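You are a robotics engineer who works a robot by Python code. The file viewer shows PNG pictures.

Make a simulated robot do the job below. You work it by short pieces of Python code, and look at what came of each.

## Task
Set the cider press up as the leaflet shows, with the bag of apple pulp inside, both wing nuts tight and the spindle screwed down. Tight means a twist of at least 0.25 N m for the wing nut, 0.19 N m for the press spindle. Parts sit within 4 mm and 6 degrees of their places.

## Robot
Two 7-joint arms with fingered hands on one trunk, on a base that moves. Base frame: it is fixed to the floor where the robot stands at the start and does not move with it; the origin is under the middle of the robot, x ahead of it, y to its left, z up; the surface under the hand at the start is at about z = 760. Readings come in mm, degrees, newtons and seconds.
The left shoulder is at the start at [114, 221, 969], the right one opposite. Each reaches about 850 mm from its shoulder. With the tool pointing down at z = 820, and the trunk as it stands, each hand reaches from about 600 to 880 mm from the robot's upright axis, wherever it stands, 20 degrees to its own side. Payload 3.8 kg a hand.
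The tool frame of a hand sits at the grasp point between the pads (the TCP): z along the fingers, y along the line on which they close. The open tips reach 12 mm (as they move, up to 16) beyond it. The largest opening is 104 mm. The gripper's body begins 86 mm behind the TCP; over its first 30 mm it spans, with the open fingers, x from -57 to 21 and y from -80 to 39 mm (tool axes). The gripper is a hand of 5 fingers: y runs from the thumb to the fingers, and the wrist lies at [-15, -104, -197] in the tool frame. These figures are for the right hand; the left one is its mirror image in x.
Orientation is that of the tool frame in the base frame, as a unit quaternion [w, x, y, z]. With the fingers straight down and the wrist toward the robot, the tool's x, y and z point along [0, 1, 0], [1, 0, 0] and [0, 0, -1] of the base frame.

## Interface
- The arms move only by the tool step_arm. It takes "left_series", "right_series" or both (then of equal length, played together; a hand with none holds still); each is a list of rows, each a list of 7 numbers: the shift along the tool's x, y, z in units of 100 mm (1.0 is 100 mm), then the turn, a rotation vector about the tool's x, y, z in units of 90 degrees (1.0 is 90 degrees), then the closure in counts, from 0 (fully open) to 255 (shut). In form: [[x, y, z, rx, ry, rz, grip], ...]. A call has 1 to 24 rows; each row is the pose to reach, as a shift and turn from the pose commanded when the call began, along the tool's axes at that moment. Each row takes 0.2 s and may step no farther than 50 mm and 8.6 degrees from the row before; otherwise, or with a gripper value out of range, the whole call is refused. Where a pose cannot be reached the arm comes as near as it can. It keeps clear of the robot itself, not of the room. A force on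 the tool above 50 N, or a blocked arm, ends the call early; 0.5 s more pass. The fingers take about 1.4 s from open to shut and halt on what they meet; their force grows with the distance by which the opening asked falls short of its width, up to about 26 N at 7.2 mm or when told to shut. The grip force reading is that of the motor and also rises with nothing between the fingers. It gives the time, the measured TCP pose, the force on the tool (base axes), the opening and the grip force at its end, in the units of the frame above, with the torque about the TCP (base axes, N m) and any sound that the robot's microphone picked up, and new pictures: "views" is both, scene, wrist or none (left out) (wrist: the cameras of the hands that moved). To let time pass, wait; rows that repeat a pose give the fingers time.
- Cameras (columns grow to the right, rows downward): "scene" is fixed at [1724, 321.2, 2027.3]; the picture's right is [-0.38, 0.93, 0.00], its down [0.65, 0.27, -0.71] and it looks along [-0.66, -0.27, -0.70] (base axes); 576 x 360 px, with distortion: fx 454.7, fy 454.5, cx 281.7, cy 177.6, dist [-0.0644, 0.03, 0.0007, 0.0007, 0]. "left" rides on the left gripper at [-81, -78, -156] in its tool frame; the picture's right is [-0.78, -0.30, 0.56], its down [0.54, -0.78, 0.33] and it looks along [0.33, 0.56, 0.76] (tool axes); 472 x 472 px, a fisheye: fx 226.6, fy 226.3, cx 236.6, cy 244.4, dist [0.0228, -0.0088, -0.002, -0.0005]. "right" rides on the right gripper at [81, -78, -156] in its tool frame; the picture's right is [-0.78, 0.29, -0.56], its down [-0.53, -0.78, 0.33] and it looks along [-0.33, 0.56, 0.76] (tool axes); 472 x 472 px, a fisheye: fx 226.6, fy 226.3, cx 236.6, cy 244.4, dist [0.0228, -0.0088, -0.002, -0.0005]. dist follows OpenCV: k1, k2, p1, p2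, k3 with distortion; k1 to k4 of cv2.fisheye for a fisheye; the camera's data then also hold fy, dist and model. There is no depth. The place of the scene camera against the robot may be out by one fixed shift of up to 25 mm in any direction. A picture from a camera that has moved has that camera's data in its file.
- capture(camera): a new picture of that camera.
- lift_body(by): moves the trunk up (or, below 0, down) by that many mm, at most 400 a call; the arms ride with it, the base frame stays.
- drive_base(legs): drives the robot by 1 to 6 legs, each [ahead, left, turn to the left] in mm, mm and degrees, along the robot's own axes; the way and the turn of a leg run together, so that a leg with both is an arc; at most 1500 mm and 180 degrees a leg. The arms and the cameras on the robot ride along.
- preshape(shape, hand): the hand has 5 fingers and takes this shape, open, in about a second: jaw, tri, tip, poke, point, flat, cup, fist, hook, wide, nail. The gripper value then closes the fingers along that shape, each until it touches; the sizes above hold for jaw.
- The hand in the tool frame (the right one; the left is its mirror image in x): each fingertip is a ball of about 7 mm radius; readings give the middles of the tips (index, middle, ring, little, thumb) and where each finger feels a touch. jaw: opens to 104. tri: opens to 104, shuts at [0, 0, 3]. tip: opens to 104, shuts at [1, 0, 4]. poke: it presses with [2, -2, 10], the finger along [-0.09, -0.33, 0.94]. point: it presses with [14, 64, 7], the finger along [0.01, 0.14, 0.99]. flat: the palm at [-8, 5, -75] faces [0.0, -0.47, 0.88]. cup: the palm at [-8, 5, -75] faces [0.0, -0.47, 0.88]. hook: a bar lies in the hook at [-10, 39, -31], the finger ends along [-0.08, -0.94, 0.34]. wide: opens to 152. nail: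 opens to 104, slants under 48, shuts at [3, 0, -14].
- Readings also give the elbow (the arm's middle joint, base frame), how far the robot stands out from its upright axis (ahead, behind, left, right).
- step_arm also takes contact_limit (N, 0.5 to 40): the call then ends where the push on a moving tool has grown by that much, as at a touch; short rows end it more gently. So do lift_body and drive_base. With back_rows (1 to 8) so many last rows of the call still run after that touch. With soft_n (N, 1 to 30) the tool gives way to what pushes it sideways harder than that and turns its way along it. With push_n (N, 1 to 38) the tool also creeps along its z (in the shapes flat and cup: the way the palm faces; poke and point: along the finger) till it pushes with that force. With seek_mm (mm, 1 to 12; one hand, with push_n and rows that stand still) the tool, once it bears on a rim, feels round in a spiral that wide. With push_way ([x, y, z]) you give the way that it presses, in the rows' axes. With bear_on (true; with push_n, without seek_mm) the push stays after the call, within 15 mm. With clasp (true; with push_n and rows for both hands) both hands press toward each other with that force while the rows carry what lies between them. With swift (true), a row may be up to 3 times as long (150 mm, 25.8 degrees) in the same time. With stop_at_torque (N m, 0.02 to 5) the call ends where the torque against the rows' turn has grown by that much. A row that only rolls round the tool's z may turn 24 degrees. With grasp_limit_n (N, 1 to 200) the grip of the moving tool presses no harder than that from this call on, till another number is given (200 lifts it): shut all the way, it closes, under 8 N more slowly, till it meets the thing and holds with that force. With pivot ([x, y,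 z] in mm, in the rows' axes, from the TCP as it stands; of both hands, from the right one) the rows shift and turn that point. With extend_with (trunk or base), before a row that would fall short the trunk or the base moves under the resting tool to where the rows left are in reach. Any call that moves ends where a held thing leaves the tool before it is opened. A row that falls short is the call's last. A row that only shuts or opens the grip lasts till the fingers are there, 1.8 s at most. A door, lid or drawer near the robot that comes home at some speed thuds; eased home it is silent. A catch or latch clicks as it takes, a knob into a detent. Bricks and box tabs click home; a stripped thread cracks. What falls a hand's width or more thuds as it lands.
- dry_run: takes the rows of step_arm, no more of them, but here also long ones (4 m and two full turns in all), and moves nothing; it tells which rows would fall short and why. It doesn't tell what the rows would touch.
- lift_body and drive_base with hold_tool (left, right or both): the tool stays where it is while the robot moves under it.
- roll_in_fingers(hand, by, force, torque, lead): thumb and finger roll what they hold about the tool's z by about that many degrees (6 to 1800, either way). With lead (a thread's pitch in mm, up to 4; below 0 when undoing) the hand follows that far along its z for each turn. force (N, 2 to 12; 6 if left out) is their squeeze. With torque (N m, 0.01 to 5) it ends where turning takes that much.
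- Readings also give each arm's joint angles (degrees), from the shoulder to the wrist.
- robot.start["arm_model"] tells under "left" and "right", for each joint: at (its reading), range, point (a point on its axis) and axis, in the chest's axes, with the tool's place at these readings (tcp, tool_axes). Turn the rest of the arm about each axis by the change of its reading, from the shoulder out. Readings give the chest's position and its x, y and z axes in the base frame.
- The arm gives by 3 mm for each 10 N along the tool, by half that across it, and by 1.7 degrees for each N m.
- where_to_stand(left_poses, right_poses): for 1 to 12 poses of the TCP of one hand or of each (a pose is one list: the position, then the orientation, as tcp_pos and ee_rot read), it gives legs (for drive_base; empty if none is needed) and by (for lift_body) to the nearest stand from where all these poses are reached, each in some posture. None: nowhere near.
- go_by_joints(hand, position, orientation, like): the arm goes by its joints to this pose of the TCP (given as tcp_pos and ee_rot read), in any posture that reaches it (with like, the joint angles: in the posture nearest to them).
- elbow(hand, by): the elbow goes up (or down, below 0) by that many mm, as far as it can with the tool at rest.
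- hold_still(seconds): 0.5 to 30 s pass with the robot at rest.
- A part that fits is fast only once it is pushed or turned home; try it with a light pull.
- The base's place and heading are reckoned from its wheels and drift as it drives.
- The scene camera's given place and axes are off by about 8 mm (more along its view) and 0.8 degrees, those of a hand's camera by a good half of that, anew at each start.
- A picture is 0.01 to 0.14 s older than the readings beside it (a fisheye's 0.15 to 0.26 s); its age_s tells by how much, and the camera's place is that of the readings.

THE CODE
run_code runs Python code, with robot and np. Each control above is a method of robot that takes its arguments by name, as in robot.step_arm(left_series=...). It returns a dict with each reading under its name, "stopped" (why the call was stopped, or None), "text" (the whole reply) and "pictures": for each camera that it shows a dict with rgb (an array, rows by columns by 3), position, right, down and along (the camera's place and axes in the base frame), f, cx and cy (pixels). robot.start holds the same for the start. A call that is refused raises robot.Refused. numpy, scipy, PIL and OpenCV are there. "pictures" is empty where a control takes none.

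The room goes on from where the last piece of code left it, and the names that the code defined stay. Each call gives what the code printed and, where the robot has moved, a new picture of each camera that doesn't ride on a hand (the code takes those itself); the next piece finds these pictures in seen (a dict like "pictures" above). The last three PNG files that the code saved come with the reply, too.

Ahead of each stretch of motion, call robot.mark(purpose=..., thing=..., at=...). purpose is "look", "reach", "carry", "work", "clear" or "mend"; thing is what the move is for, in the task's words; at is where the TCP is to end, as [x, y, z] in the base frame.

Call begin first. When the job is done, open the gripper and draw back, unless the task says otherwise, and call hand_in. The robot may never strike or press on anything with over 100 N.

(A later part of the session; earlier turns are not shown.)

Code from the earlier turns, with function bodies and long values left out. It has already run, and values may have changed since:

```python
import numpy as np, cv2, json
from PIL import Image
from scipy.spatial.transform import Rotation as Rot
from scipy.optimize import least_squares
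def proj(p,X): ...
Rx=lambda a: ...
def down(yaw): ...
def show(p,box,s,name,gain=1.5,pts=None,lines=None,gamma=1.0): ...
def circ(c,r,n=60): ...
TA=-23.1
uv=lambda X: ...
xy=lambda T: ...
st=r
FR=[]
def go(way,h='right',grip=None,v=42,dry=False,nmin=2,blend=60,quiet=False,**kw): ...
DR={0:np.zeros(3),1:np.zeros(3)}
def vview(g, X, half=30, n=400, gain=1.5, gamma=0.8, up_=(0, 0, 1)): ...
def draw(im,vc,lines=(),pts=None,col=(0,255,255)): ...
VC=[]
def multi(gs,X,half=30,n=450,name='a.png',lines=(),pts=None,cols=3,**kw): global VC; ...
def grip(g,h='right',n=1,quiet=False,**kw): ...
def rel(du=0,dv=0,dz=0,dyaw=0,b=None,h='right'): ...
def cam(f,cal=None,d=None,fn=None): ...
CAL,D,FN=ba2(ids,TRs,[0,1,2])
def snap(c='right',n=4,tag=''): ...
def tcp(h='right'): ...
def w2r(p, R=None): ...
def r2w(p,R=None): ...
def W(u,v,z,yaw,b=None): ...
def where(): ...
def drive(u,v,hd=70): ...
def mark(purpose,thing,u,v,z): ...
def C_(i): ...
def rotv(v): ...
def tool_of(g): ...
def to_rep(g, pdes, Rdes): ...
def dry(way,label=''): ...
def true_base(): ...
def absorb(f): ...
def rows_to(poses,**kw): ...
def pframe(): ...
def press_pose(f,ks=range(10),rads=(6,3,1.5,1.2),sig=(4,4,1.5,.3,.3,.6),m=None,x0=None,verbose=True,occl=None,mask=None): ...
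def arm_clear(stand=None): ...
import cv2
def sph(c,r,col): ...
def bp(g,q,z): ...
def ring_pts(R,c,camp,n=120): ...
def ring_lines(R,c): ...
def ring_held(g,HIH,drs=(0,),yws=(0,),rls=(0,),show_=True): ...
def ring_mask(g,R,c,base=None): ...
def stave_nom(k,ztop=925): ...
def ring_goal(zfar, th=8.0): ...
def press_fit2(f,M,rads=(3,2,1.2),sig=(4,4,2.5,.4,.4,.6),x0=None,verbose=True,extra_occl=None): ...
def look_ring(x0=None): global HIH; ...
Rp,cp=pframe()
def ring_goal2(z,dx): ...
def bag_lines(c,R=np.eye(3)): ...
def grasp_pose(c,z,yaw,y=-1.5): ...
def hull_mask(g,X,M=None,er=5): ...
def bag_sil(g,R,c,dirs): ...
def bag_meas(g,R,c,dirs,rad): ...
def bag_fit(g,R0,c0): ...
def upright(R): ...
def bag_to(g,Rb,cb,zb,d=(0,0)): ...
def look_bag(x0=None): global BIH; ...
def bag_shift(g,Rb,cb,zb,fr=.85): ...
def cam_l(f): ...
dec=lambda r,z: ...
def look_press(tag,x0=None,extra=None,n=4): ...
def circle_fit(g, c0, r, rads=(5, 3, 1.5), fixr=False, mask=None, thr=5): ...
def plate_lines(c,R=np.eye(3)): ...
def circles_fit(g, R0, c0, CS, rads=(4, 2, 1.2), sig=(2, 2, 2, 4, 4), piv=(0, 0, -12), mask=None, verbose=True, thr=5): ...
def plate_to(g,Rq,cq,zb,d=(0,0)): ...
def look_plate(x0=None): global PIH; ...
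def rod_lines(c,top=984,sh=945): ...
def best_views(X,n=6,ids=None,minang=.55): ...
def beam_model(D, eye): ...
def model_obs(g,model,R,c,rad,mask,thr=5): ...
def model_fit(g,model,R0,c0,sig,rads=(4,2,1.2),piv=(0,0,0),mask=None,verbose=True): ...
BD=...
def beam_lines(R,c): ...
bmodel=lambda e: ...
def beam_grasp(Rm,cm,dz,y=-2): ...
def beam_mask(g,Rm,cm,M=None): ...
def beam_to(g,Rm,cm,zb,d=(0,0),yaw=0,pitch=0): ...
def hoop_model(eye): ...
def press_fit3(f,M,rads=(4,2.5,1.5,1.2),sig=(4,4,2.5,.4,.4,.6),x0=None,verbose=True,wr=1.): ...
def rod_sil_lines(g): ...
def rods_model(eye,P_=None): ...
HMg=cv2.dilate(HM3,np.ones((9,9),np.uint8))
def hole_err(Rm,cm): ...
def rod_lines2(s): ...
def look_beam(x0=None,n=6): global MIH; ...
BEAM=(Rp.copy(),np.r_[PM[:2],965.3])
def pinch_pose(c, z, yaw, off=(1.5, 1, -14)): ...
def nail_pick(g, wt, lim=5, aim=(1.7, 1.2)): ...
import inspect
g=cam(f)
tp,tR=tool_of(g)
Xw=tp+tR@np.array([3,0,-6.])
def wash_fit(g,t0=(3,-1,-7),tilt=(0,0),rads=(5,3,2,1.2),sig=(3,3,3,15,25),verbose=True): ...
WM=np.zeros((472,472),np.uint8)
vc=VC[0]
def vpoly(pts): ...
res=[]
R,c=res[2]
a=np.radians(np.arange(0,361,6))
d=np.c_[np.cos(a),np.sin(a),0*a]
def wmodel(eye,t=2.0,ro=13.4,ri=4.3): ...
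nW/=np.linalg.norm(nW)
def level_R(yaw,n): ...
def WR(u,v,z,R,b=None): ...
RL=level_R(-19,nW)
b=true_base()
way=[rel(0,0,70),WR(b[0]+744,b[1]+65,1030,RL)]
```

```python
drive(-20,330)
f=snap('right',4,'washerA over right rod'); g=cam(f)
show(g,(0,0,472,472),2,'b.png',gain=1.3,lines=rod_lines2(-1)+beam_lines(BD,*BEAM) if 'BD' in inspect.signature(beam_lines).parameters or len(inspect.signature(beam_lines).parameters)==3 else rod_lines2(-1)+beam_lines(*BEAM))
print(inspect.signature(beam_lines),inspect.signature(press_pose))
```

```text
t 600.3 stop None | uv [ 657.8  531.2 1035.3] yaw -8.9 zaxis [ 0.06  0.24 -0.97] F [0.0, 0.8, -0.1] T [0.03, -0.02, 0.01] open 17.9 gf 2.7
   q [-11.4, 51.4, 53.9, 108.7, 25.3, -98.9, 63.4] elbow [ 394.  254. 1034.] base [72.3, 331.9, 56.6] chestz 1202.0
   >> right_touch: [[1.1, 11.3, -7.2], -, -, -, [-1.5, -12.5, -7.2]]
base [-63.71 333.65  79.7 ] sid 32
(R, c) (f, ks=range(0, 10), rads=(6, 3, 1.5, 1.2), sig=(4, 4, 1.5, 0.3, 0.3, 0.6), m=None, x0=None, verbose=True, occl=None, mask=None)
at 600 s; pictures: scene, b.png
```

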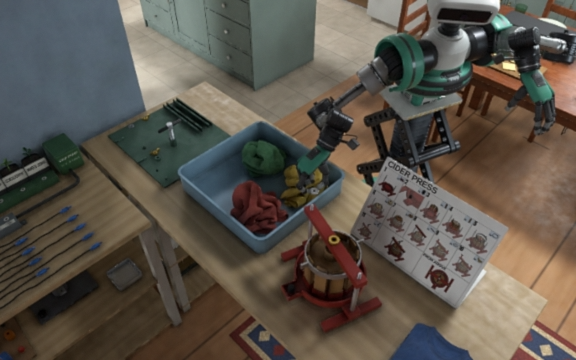

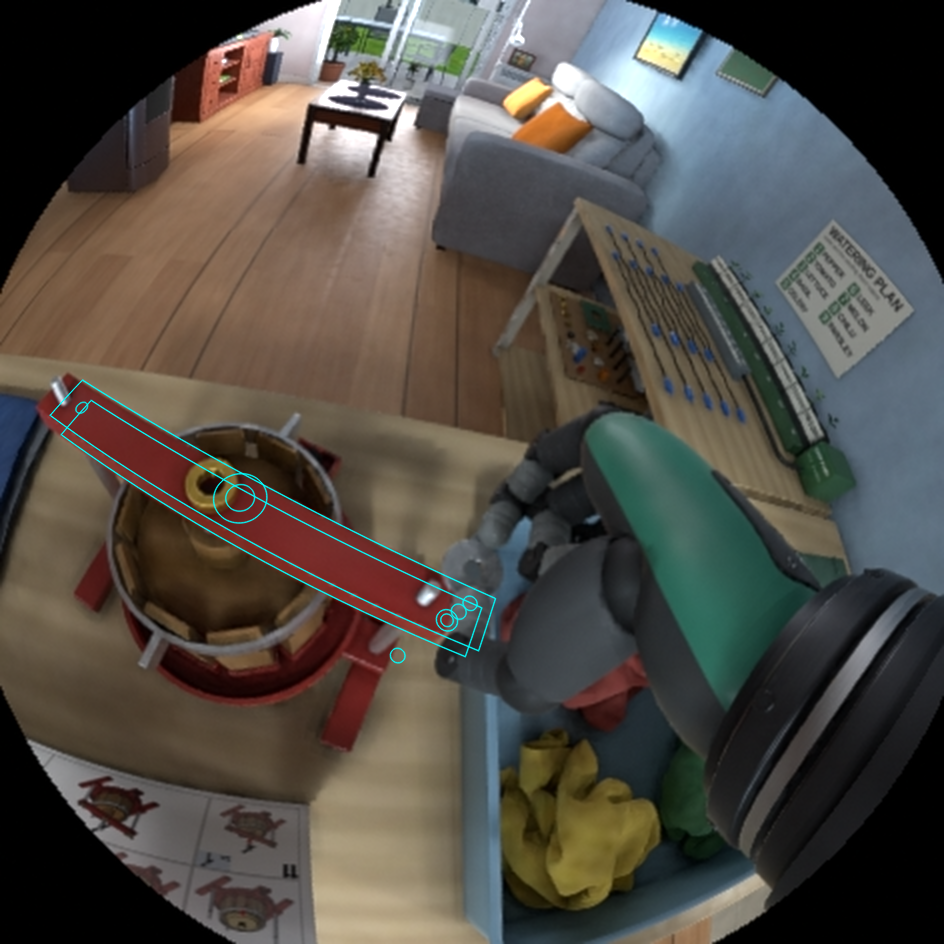

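```python
def beam_loc(f,x0=None,rads=(4,2.5,1.5,1.2),sig=(25,25,2.5,.4,.4,2),M=None,extra=(),verbose=True):
    # camera correction from beam + hoop + rods
    x=np.zeros(6) if x0 is None else np.array(x0,float); sig=np.array(sig,float); R,c=pframe(); M=HMg if M is None else M
    for rad in rads:
        g=cam(f,fn=x); XX=[];QQ=[];NN=[];WW=[]; Mb=1-beam_mask(g,*BEAM,(1-M).astype(np.uint8))
        for mdl,(R_,c_),m_,k_ in ((bmodel,BEAM,M,1),(hoop_model,(R,c),Mb,.8),(rods_model,(R,c),Mb,.5)):
            eye,ok,q,nn,w=model_obs(g,mdl,R_,c_,rad,m_,thr=6); XX.append(mdl(eye)[0][ok]@R_.T+c_); QQ.append(q); NN.append(nn); WW.append(w*k_)
        ns_=[len(a) for a in XX]; XX,QQ,NN,WW=np.vstack(XX),np.vstack(QQ),np.vstack(NN),np.concatenate(WW)
        def fun(x):
            r=((proj(cam(f,fn=x),XX)-QQ)*NN).sum(1)/max(.4,rad/4); return np.r_[np.sign(r)*np.sqrt(2*np.log1p(r*r/2))*WW,x/sig]
        sol=least_squares(fun,x,x_scale=np.minimum(sig,1)); x=sol.x
    if verbose: print('frame',f['i'],'fn',x,'n',ns_,'med',round(float(np.median(np.abs(sol.fun[:-6]/WW))*.4),2))
    return x
def init_pts(f,pairs,sig=(40,40,.5,.05,.05,1.5)):
    sig=np.array(sig,float)
    return least_squares(lambda x:np.r_[np.concatenate([proj(cam(f,fn=x),np.atleast_2d(X))[0]-np.array(p) for X,p in pairs]),x/sig],np.zeros(6),x_scale=np.minimum(sig,1)).x
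NUTC=np.r_[BEAM[1][:2],973.3]; RT=lambda s,z=984:np.r_[(cp+Rp@[0,s*137.7,0])[:2],z]
x0=init_pts(f,[(NUTC,(210/2,482/2)),(RT(-1),(423/2,600/2)),(RT(1),(56/2,382/2))]); print(x0)
FN[f['i']]=beam_loc(f,x0); absorb(f); g=C_(f['i']); print(DR[32],FN[f['i']],true_base(),where())
show(g,(0,160,280,400),4,'b.png',gain=1.3,lines=rod_lines2(-1)+rod_lines2(1)+beam_lines(*BEAM))
multi([g,g],np.array([RT(-1,975),tool_of(g)[0]]),half=25,n=500,name='a.png',lines=rod_lines2(-1)+beam_lines(*BEAM))
```

```text
[ -7.05 -23.42   0.45   0.01  -0.01   1.61]
frame 206 fn [-12.13 -16.02   1.54  -0.19  -0.16  -0.26] n [282, 84, 82] med 0.21
[  -5.88 -147.19   -9.87] [ 0.    0.    1.54 -0.19 -0.16 -0.  ] [-34.55 322.51  69.83] [ 711.61  393.65 1034.35  -18.73]
at 600 s; pictures: b.png, a.png
```

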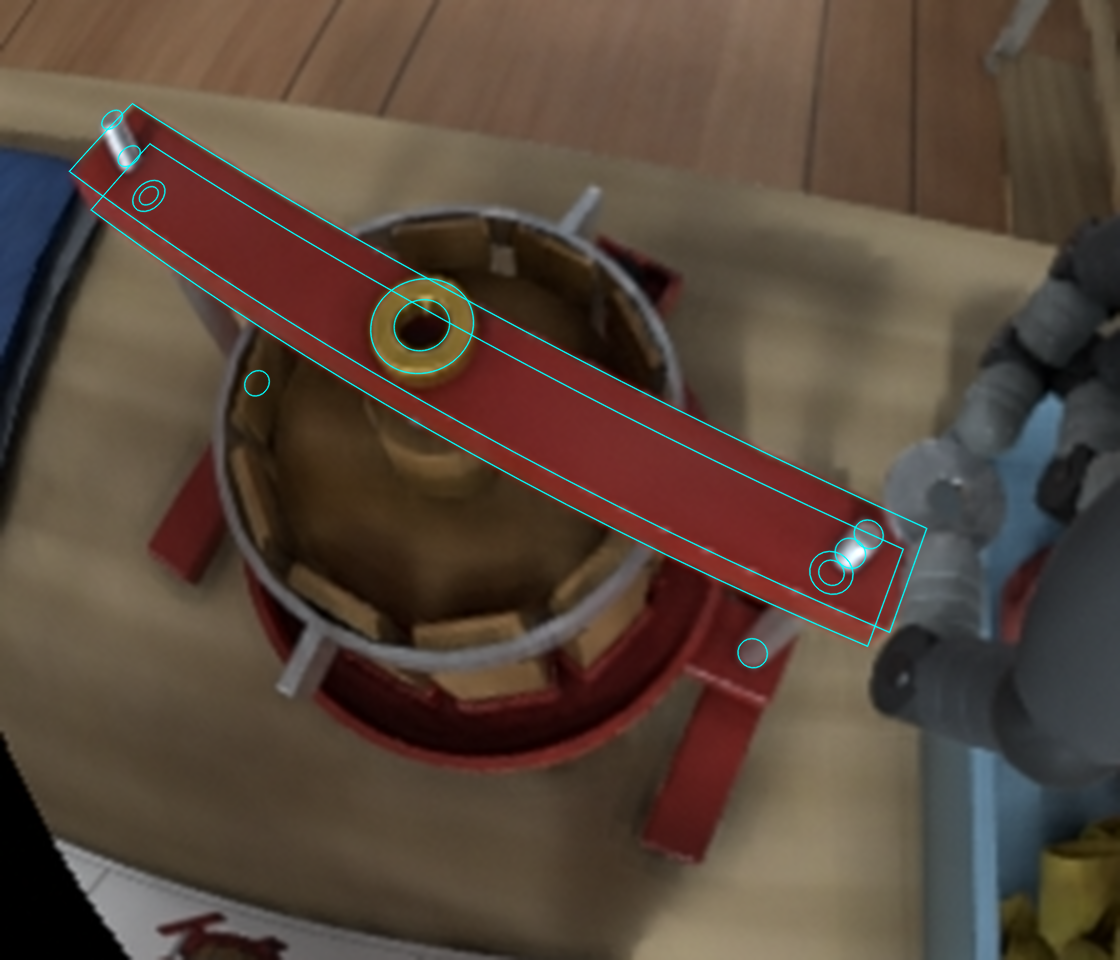

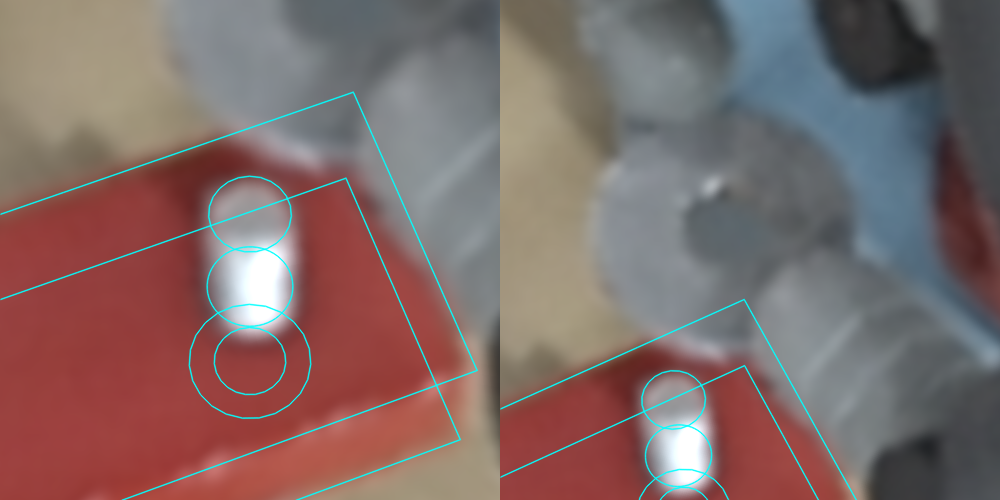

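```python
R,c=wash_fit(g,t0=(2.5,1.2,-4.9),tilt=(0,14),rads=(3,2,1.2))
tp,tR=tool_of(g)
print('washer',uv(c),'rod',uv(RT(-1)),'normal',uv(R[:,2]))
multi([g],c,half=22,n=700,name='a.png',gain=1.8,lines=[(d*13.4)@R.T+c,(d*4.3)@R.T+c])
multi([g],c,half=22,n=700,name='b.png',gain=1.8)
```

```text
fit [ 1.01  0.45 -0.41 -4.14  1.05] n 109 med 0.17 axis [-0.09  0.05  0.99] c [ 713.5  395.1 1041.2]
   tool c [ 3.38  0.75 -4.25] normal in tool [ 0.26 -0.07 -0.96]
washer [ 713.51  395.13 1041.24] rod [723.61 395.24 984.  ] normal [-0.09  0.05  0.99]
at 600 s; pictures: a.png, b.png
```

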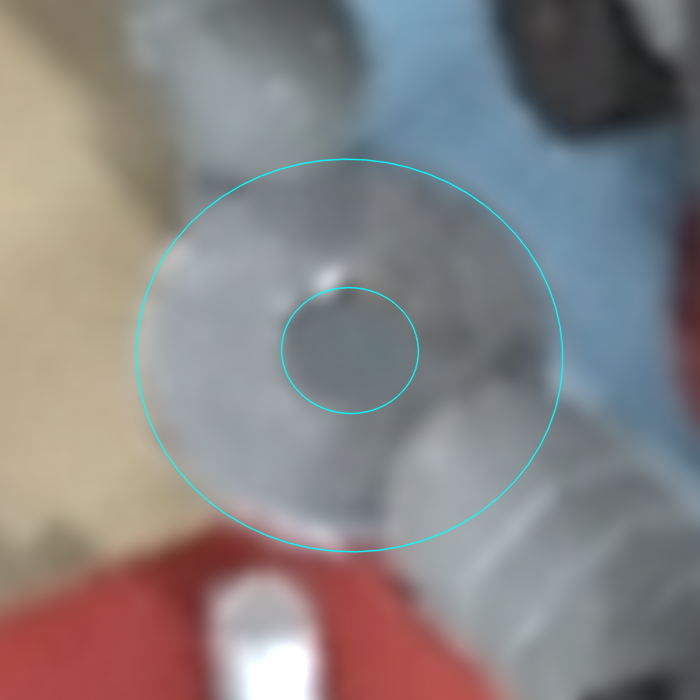

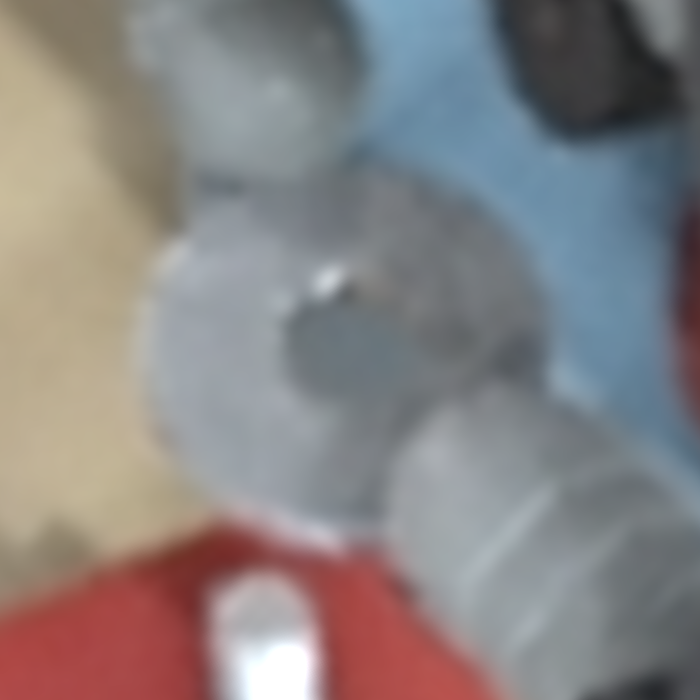

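```python
WC=np.array([2.8,1.0,-4.7])
def hold_pose(g,ct,Xd,Rd=None):
    tp,tR=tool_of(g); Rd=tR if Rd is None else Rd; return to_rep(g,Xd-Rd@ct,Rd)
P=hold_pose(g,WC,RT(-1,993.5))
go([P],v=16)
f=snap('right',4,'washerA above rod'); FN[f['i']]=beam_loc(f,FN[f['i']-1],rads=(3,2,1.2),sig=(3,3,3,.4,.4,.6)); g=C_(f['i'])
R,c=wash_fit(g,t0=WC,tilt=(0,14),rads=(3,2,1.2)); print('washer',uv(c),'rod',uv(RT(-1)))
multi([g,g],c,half=22,n=600,name='a.png',gain=1.6,lines=[(d*13.4)@R.T+c,(d*4.3)@R.T+c,circ(RT(-1,984),4,24),circ(RT(-1,965.3),4.4,24)])
multi([g],c,half=22,n=700,name='b.png',gain=1.6)
```

```text
t 602.5 stop None | uv [666.2 533.9 987. ] yaw -8.9 zaxis [ 0.06  0.24 -0.97] F [-1.4, -0.2, -0.5] T [-0.03, 0.01, -0.02] open 17.9 gf 2.7
   q [-12.5, 47.2, 50.6, 106.2, 22.2, -92.0, 63.9] elbow [ 381.  249. 1015.] base [72.3, 332.0, 56.6] chestz 1202.0
   >> right_touch: [[0.9, 10.6, -7.4], -, -, -, [-0.9, -13.2, -7.1]]
   >> right joints allow a turn about the tool's z of: [80.0, -150.0]
frame 207 fn [ 0.42 -0.28  1.74 -0.27 -0.1  -0.  ] n [232, 76, 64] med 0.27
fit [ 0.61  0.35  0.32  8.84 15.14] n 140 med 0.28 axis [0.2  0.21 0.96] c [723.6 396.4 993.6]
   tool c [ 3.47  0.65 -4.86] normal in tool [ 0.48  0.15 -0.86]
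washer [723.57 396.43 993.62] rod [723.61 395.24 984.  ]
at 603 s; pictures: scene, a.png, b.png
```

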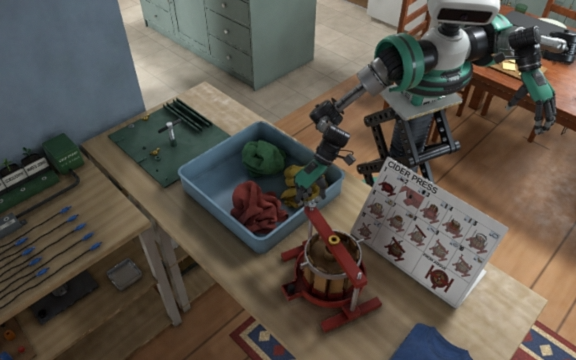

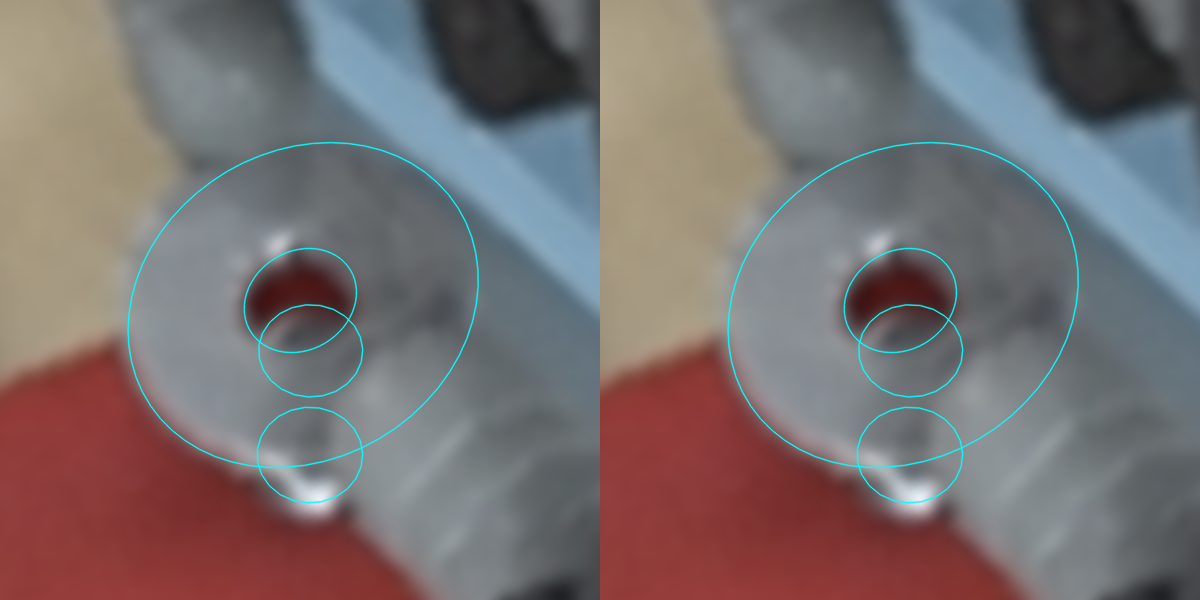

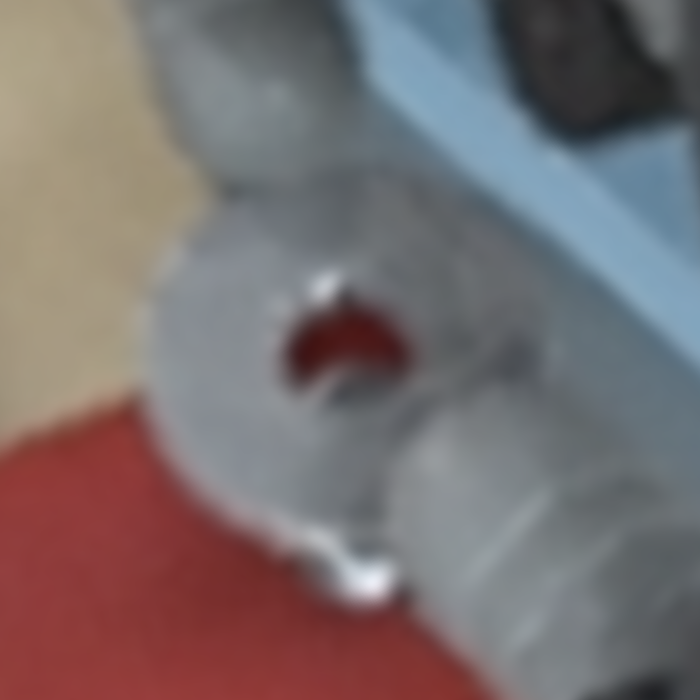

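```python
tp,tR=tool_of(g); dl=RT(-1,993.6)-c; dl[2]=0; dl=w2r(dl)-w2r(np.zeros(3)); p,R_=tcp()
rows_to([(p+dl+[0,0,-z],R_) for z in (2,5,8,10.5,13)],contact_limit=2)
f=snap('right',4,'washerA on rod tip'); FN[f['i']]=beam_loc(f,FN[f['i']-1],rads=(3,2,1.2),sig=(3,3,3,.4,.4,.6)); g=C_(f['i']); tp,tR=tool_of(g); c=tp+tR@WC; print(uv(c),st.get('right_touch'))
multi([g],c,half=22,n=700,name='a.png',gain=1.6,lines=[circ(RT(-1,984),4,24),circ(RT(-1,965.3),4.4,24)])
multi([g],c,half=22,n=700,name='b.png',gain=1.6)
```

```text
stopped in row 3 (right hand F [-0.1, -0.2, -0.4] z 987.1 []
frame 208 fn [-0.37 -0.37 -0.41 -0.43 -0.23 -0.  ] n [233, 76, 65] med 0.21
[723.89 394.27 992.65] [[1.1, 10.6, -8.7], None, None, None, [1.4, -12.9, -8.7]]
at 604 s; pictures: scene, a.png, b.png
```

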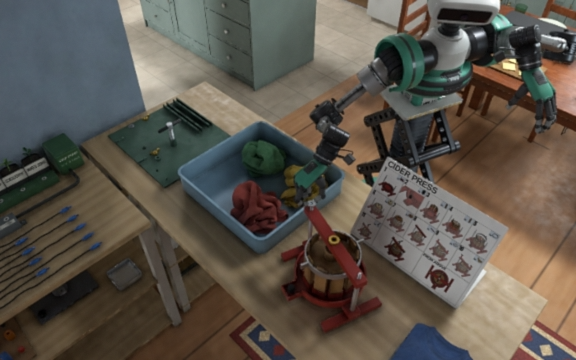

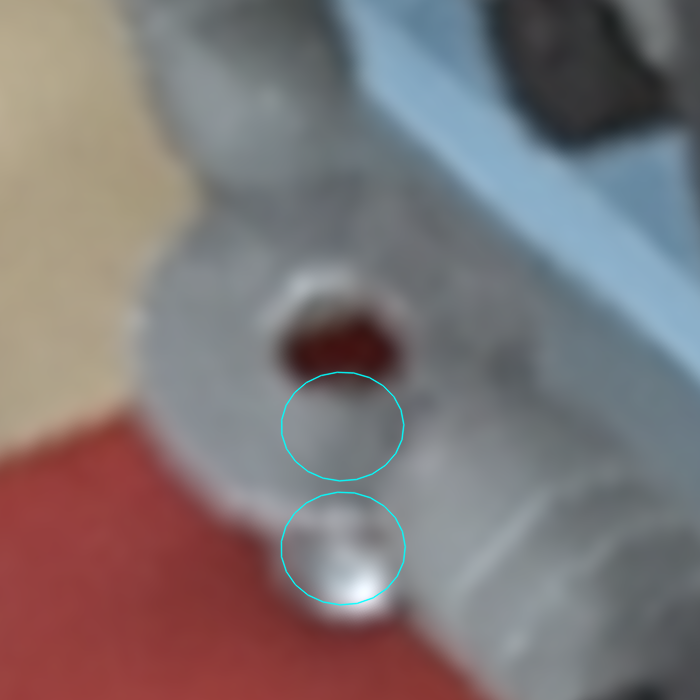

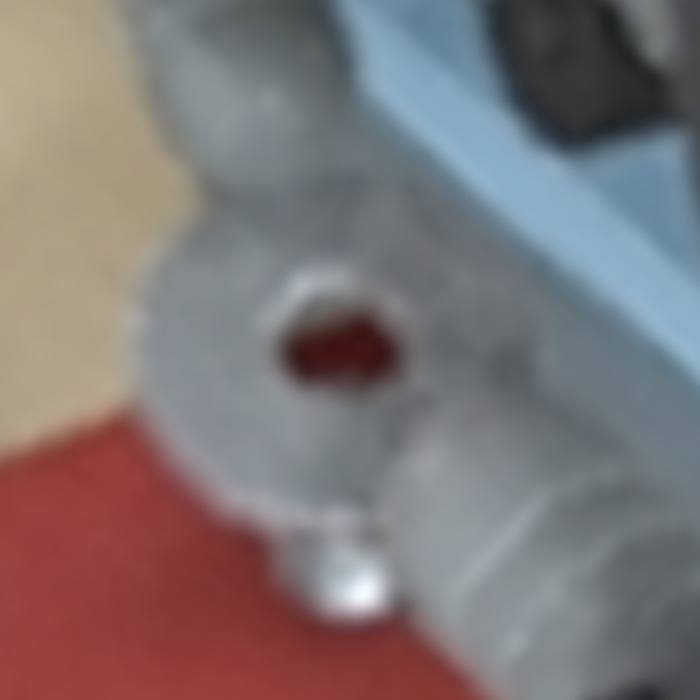

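```python
print(st['stopped'])
def enh(g,X,half=20,n=800,name='a.png',lines=(),lo=2,hi=98,box=None):
    im,vc=vview(g,X,half,n,gain=1,gamma=1); global VC; VC=[vc]; x=im.astype(float); b=x if box is None else x[box[1]:box[3],box[0]:box[2]]
    l,h=np.percentile(b,lo),np.percentile(b,hi); x=np.clip((x-l)/(h-l),0,1)*255; im=draw(x.astype(np.uint8),vc,lines,None); Image.fromarray(im).save(name); return im
f=snap('right',16,'washerA after touch'); FN[f['i']]=FN[f['i']-1]; g=C_(f['i'])
enh(g,c,20,900,'a.png',box=(250,250,700,650),lo=8,hi=99)
enh(C_(207),tool_of(C_(207))[0]+tool_of(C_(207))[1]@WC,20,900,'b.png',box=(250,250,700,650),lo=8,hi=99)
enh(g,c,20,900,'c.png');
```

```text
stopped in row 3 (right hand): the force on the tool changed by as much as was asked; the commanded pose now lies on the row's line, as far along as the tool got
at 604 s; pictures: a.png, b.png, c.png
```

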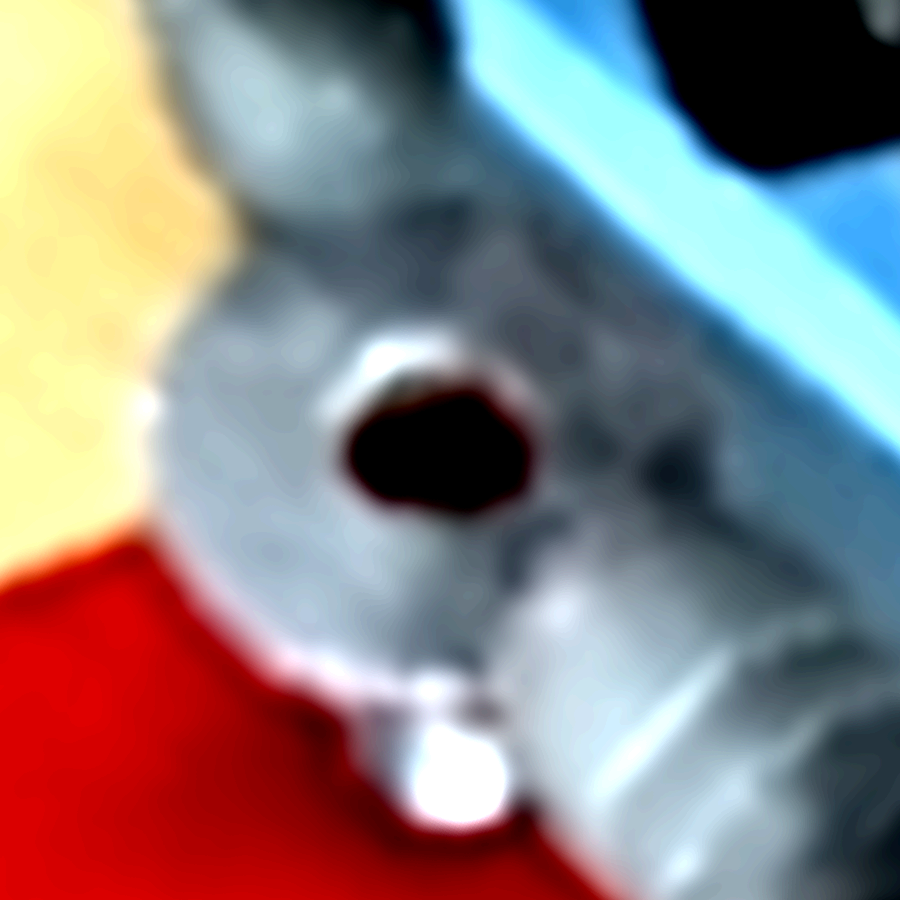

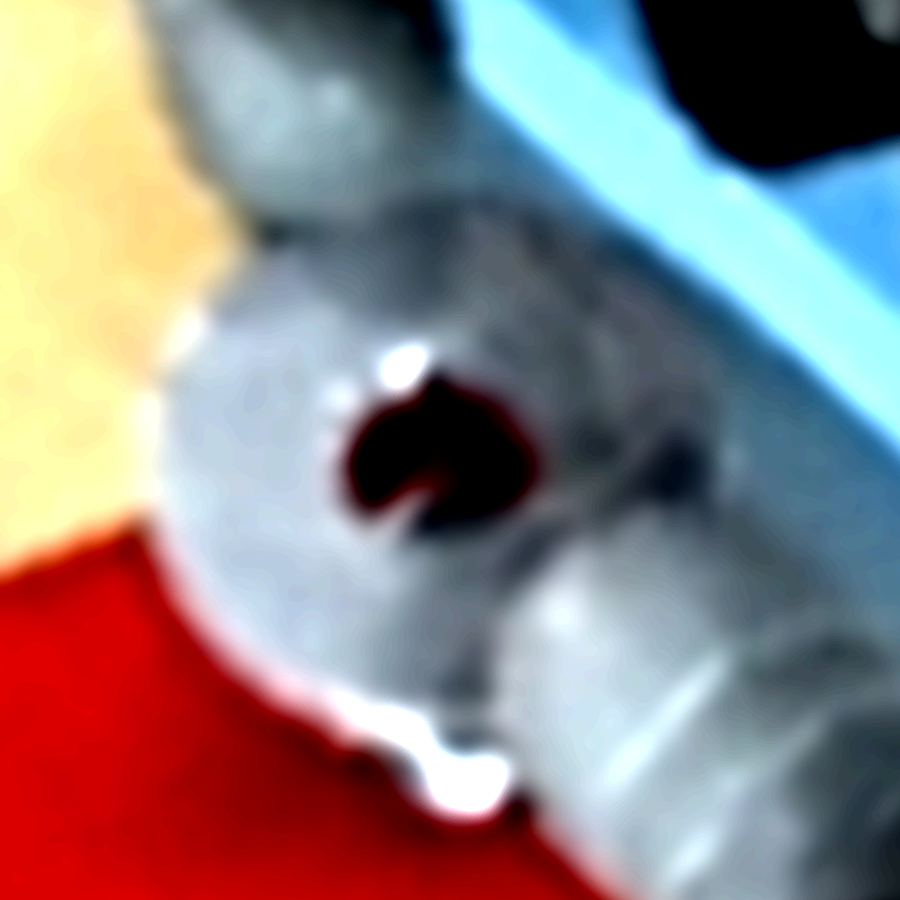

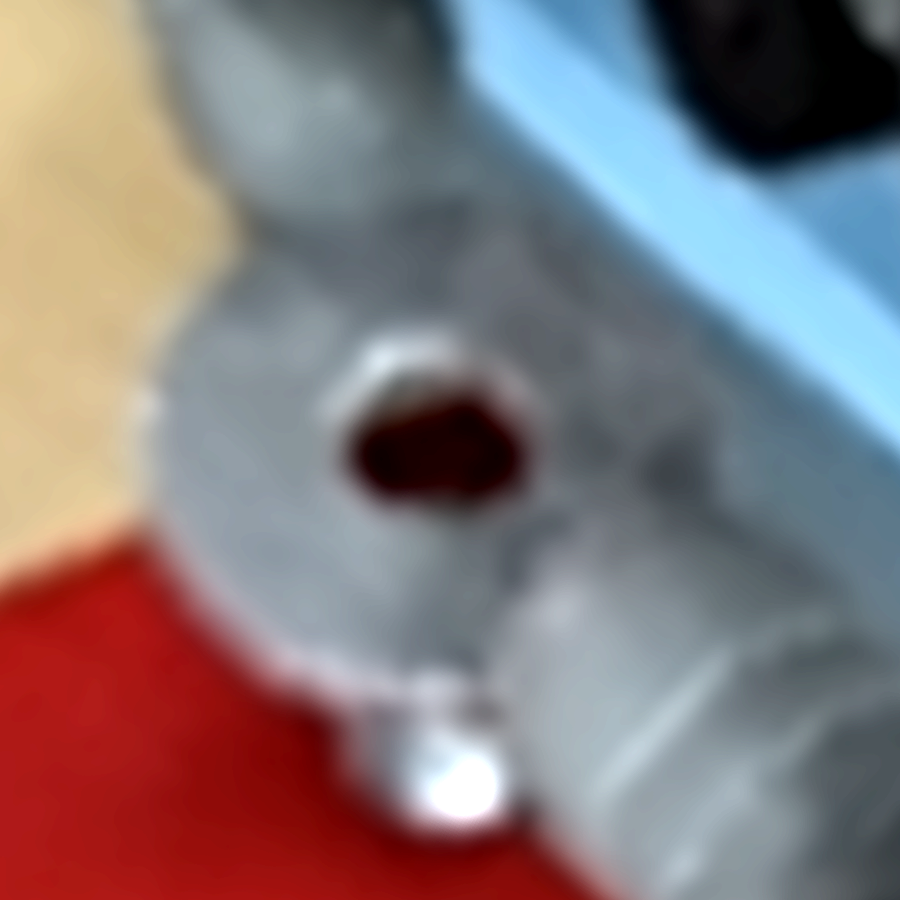

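```python
def ray(vc,px):
    a=vc['along']+vc['right']*(px[0]-vc['cx'])/vc['f']+vc['down']*(px[1]-vc['cy'])/vc['fy']; return a/np.linalg.norm(a)
def man_circ(vc,sets,c0,R0):
    def fun(x):
        R=R0@rotv([x[3],x[4],0]); c=c0+x[:3]; out=[]
        for r,pts in sets:
            for p in pts:
                a=ray(vc,p); s=((c-vc['position'])@R[:,2])/(a@R[:,2]); out.append(np.linalg.norm(vc['position']+s*a-c)-r)
        return np.array(out)
    s=least_squares(fun,np.zeros(5)); x=s.x; print('rms',np.sqrt((s.fun**2).mean()).round(2)); return R0@rotv([x[3],x[4],0]),c0+x[:3]
vc=VC[0]
Rw,cw=man_circ(vc,[(13.4,[(245,258),(190,315),(155,380),(145,450),(155,520),(200,595),(270,660),(340,690),(420,700),(715,430),(700,350),(660,295),(590,240),(520,208),(450,200)]),(4.4,[(330,420),(360,365),(420,345),(480,362),(525,410),(535,460),(500,508),(450,520),(390,508),(345,470)])],c,np.eye(3))
tp,tR=tool_of(g); print(uv(cw),uv(Rw[:,2]),tR.T@(cw-tp),tR.T@Rw[:,2],'to cam',uv(g['position']-cw))
g7=C_(207); enh(g7,tool_of(g7)[0]+tool_of(g7)[1]@WC,20,900,'b.png',box=(250,250,700,650),lo=8,hi=99)
R7,c7=man_circ(VC[0],[(13.4,[(245,255),(195,310),(160,380),(150,450),(158,530),(200,610),(270,680),(340,715),(420,735),(720,430),(700,335),(660,280),(590,228),(520,202),(450,197)])],tool_of(g7)[0]+tool_of(g7)[1]@WC,np.eye(3))
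print(uv(c7),uv(R7[:,2]))
enh(g,c,20,900,'c.png',lines=[(d*13.4)@Rw.T+cw,(d*4.4)@Rw.T+cw,(d*4.4+[0,0,-2.7])@Rw.T+cw,circ(RT(-1,986.5),.3,8),circ(RT(-1,982.5),4,24),circ(RT(-1,965.3),4.4,24)]);
```

```text
rms 0.29
[727.48 391.82 986.  ] [-0.02 -0.02  1.  ] [0.02 4.98 1.58] [ 0.22  0.02 -0.97] to cam [-67.98  66.08 170.46]
rms 0.16
[726.35 393.78 986.94] [-0.11  0.08  0.99]
at 604 s; pictures: b.png, c.png
```

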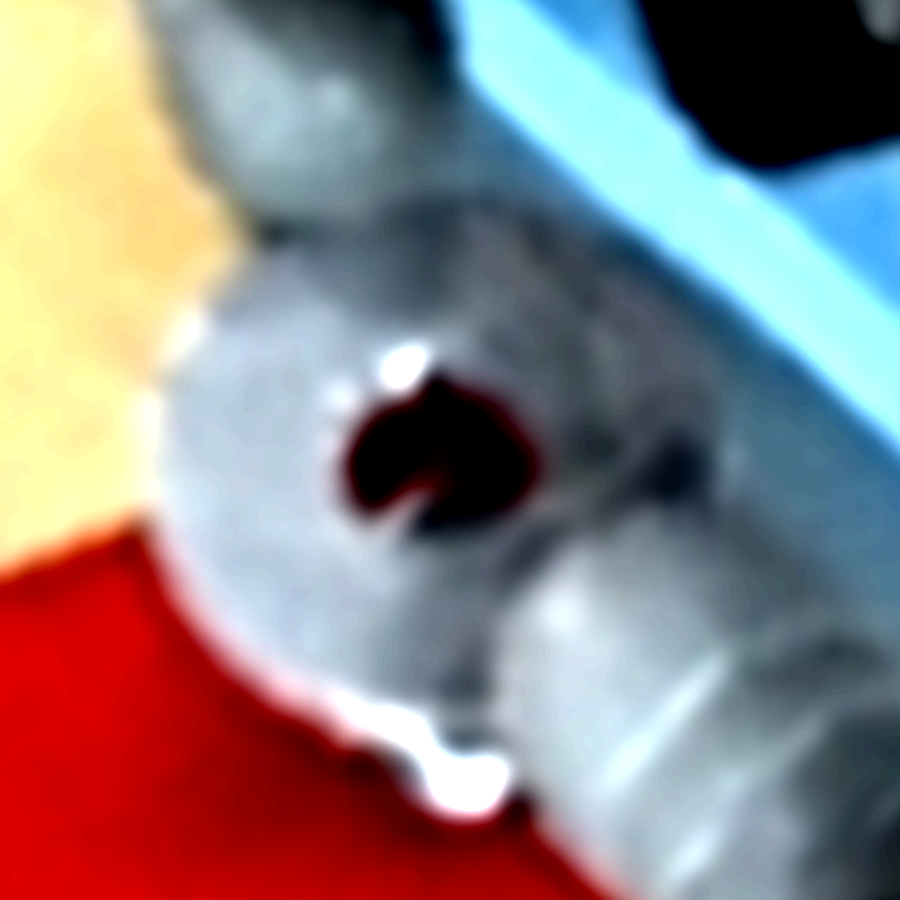

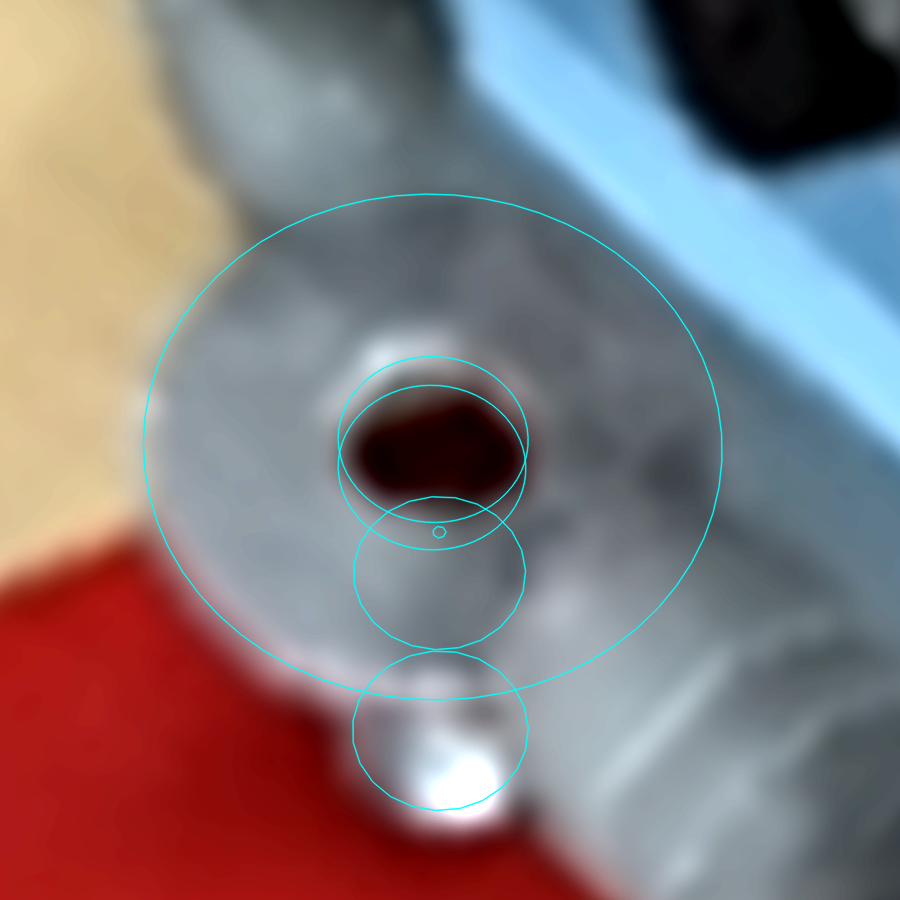

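```python
e=g['position']-cw; c2=cw+e*(990.5-cw[2])/e[2]; dl=RT(-1,990.5)-c2; print(uv(dl)); WC2=tR.T@(c2-tp); print(WC2)
dl=w2r(dl)-w2r(np.zeros(3)); p,R_=tcp()
rows_to([(p+dl*k+[0,0,-z],R_) for k,z in ((.8,-.3),(1,0),(1,1.5),(1,3.5),(1,6),(1,8.5))],contact_limit=2.5)
f=snap('right',6,'washerA on rod tip'); FN[f['i']]=beam_loc(f,FN[f['i']-1],rads=(3,2,1.2),sig=(3,3,3,.4,.4,.6)); g=C_(f['i']); tp,tR=tool_of(g); c=tp+tR@WC2; print(uv(c),st.get('right_touch'))
enh(g,c,20,700,'a.png',lines=[circ(RT(-1,986.5),.3,8),circ(RT(-1,982.5),4,24),circ(RT(-1,965.3),4.4,24)]); enh(g,c,20,700,'b.png');
```

```text
[-2.08  1.68  0.  ]
[ 2.17  2.86 -2.59]
    None F [-0.8, 0.5, 0.0] z 978.8 []
frame 210 fn [ 0.86 -1.    0.72 -0.39 -0.19 -0.01] n [223, 76, 72] med 0.21
[723.72 394.55 982.95] [[-0.9, 10.7, -7.5], None, None, None, [0.9, -12.9, -9.0]]
at 605 s; pictures: scene, a.png, b.png
```

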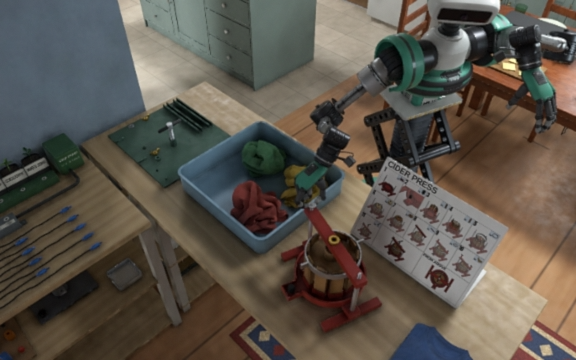

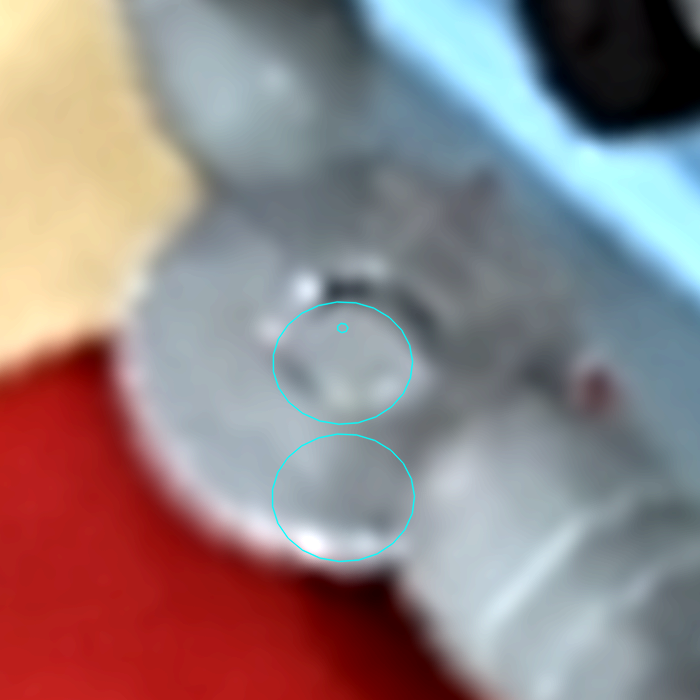

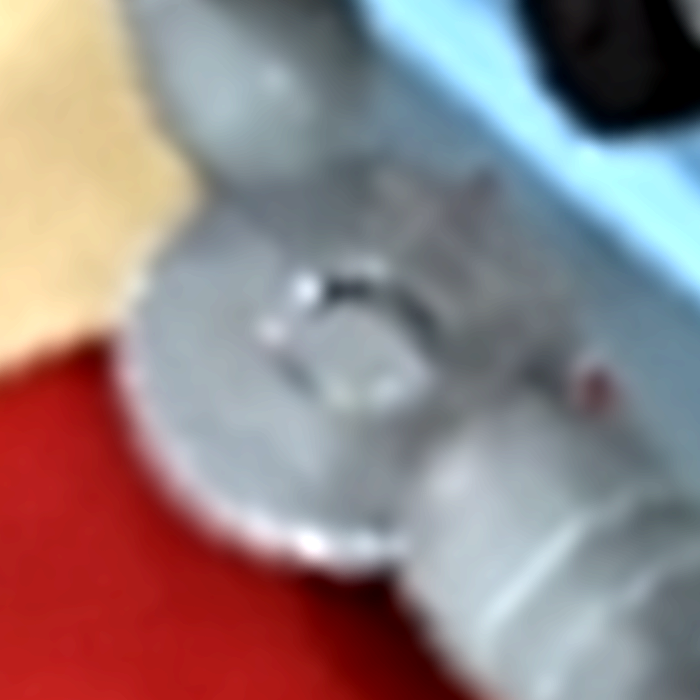

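```python
p,R_=tcp()
rows_to([(p+[0,0,-z],R_) for z in (3,7,11,13.5,15.5,17)],contact_limit=2.5)
f=snap('right',6,'washerA down'); FN[f['i']]=beam_loc(f,FN[f['i']-1],rads=(3,2,1.2),sig=(3,3,3,.4,.4,.6)); g=C_(f['i']); tp,tR=tool_of(g); c=tp+tR@WC2; print(uv(c),st.get('right_touch'))
enh(g,c,24,700,'a.png',lines=[circ(RT(-1,985),4,24),circ(RT(-1,968),13.4,48)]); enh(g,c,24,700,'b.png');
```

```text
stopped in row 6 (right hand F [-0.1, -0.5, -0.5] z 967.0 []
frame 211 fn [ 1.69 -1.49 -1.03 -0.47 -0.24 -0.04] n [218, 75, 66] med 0.21
[723.73 394.88 970.05] [[-0.3, 10.5, -6.7], None, None, None, [1.0, -12.2, -9.3]]
at 607 s; pictures: scene, a.png, b.png
```

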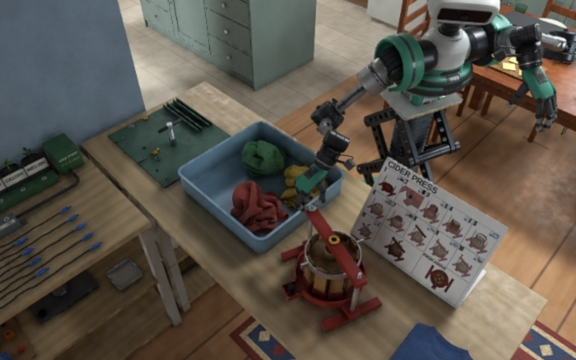

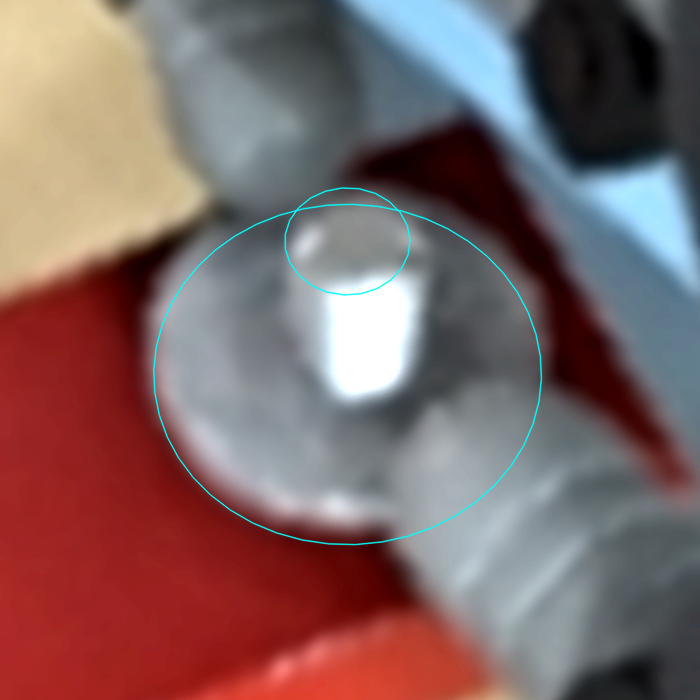

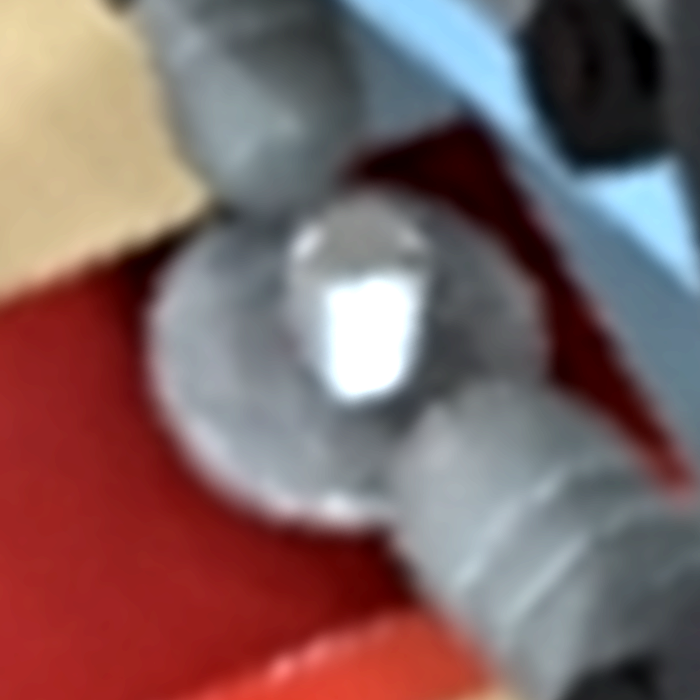

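```python
mark('clear','washer',724,395,1030)
grip(165,quiet=True)
b=true_base()
go([rel(0,0,35),W(b[0]+766,b[1]+10,1040,-30)],v=30)
f=snap('right',4,'after washer A'); g=cam(f,fn=FN[f['i']-1])
multi([g],RT(-1,968),half=40,n=700,name='a.png',lines=[circ(RT(-1,985),4,24),circ(RT(-1,968),13.4,48)])
print([(s,uv(r2w(np.zeros(3))).round()) for s in ()])
for fr in FR:
    if fr.get('cam')=='right' and 'tp' in fr:
        gg=C_(fr['i']) if fr['i'] in FN else cam(fr); P=uv(tool_of(gg)[0])
        if P[1]<-420: print(fr['i'],fr['sid'],fr['tag'],P.round())
```

```text
t 610.3 stop None | uv [ 688.2  473.9 1041.5] yaw -20.1 zaxis [ 0.  0. -1.] F [-0.8, 0.7, -0.2] T [-0.02, 0.0, -0.01] open 37.0 gf 0.1
   q [-10.1, 59.7, 52.3, 97.0, 20.5, -110.3, 61.1] elbow [ 418.  267. 1066.] base [72.3, 332.0, 56.6] chestz 1202.0
   >> right joints allow a turn about the tool's z of: [30.0, -150.0]
[]
20 3 rack1 [ 612. -479.  989.]
21 3 stave1 hover [ 599. -478.  926.]
22 3 stave1 open [ 599. -482.  883.]
23 3 stave1 held [ 600. -482.  883.]
24 3 stave1 lifted [ 608. -483.  919.]
25 3 stave1 up [ 659. -463. 1059.]
68 7 hover stave [ 550. -430.  929.]
69 7 stave held [ 550. -428.  880.]
76 9 hover stave [ 601. -429.  933.]
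77 9 stave held [ 604. -431.  877.]
83 11 mat arrive [ 547. -494. 1021.]
84 11 hover stave [ 551. -483.  930.]
85 11 stave held [ 549. -484.  880.]
94 13 mat arrive [ 562. -516. 1021.]
95 13 hover stave [ 551. -538.  929.]
96 13 stave held [ 549. -535.  880.]
103 15 mat arrive [ 553. -594. 1019.]
104 15 hover stave [ 550. -592.  926.]
105 15 stave held [ 552. -591.  881.]
111 17 mat arrive [ 595. -572. 1018.]
112 17 hover stave [ 606. -537.  933.]
113 17 stave held [ 608. -539.  876.]
120 19 mat arrive [ 612. -609. 1023.]
121 19 hover stave [ 603. -590.  928.]
122 19 stave held [ 609. -595.  879.]
145 23 mat hoop [ 820. -536. 1009.]
146 23 hoop hover [ 820. -516.  815.]
147 23 hoop open [ 818. -518.  781.]
148 23 hoop gripped [ 817. -520.  779.]
149 23 hoop lifted [ 817. -519.  813.]
150 23 hoop put [ 792. -556.  781.]
151 23 hoop put2 [ 802. -558.  780.]
152 23 ear hover [ 667. -448.  812.]
153 23 ear open [ 670. -447.  784.]
154 23 ear gripped [ 670. -449.  783.]
155 23 hoop lifted2 [ 669. -449.  822.]
156 23 hoop lifted3 [ 669. -449.  822.]
157 23 ear open2 [ 671. -447.  784.]
158 23 ear gripped2 [ 670. -449.  779.]
159 23 hoop lifted4 [ 670. -448.  830.]
191 29 mat beam [ 890. -476. 1014.]
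192 29 beam hover [ 890. -469.  833.]
193 29 beam gripped [ 885. -469.  793.]
at 610 s; pictures: scene, a.png
```

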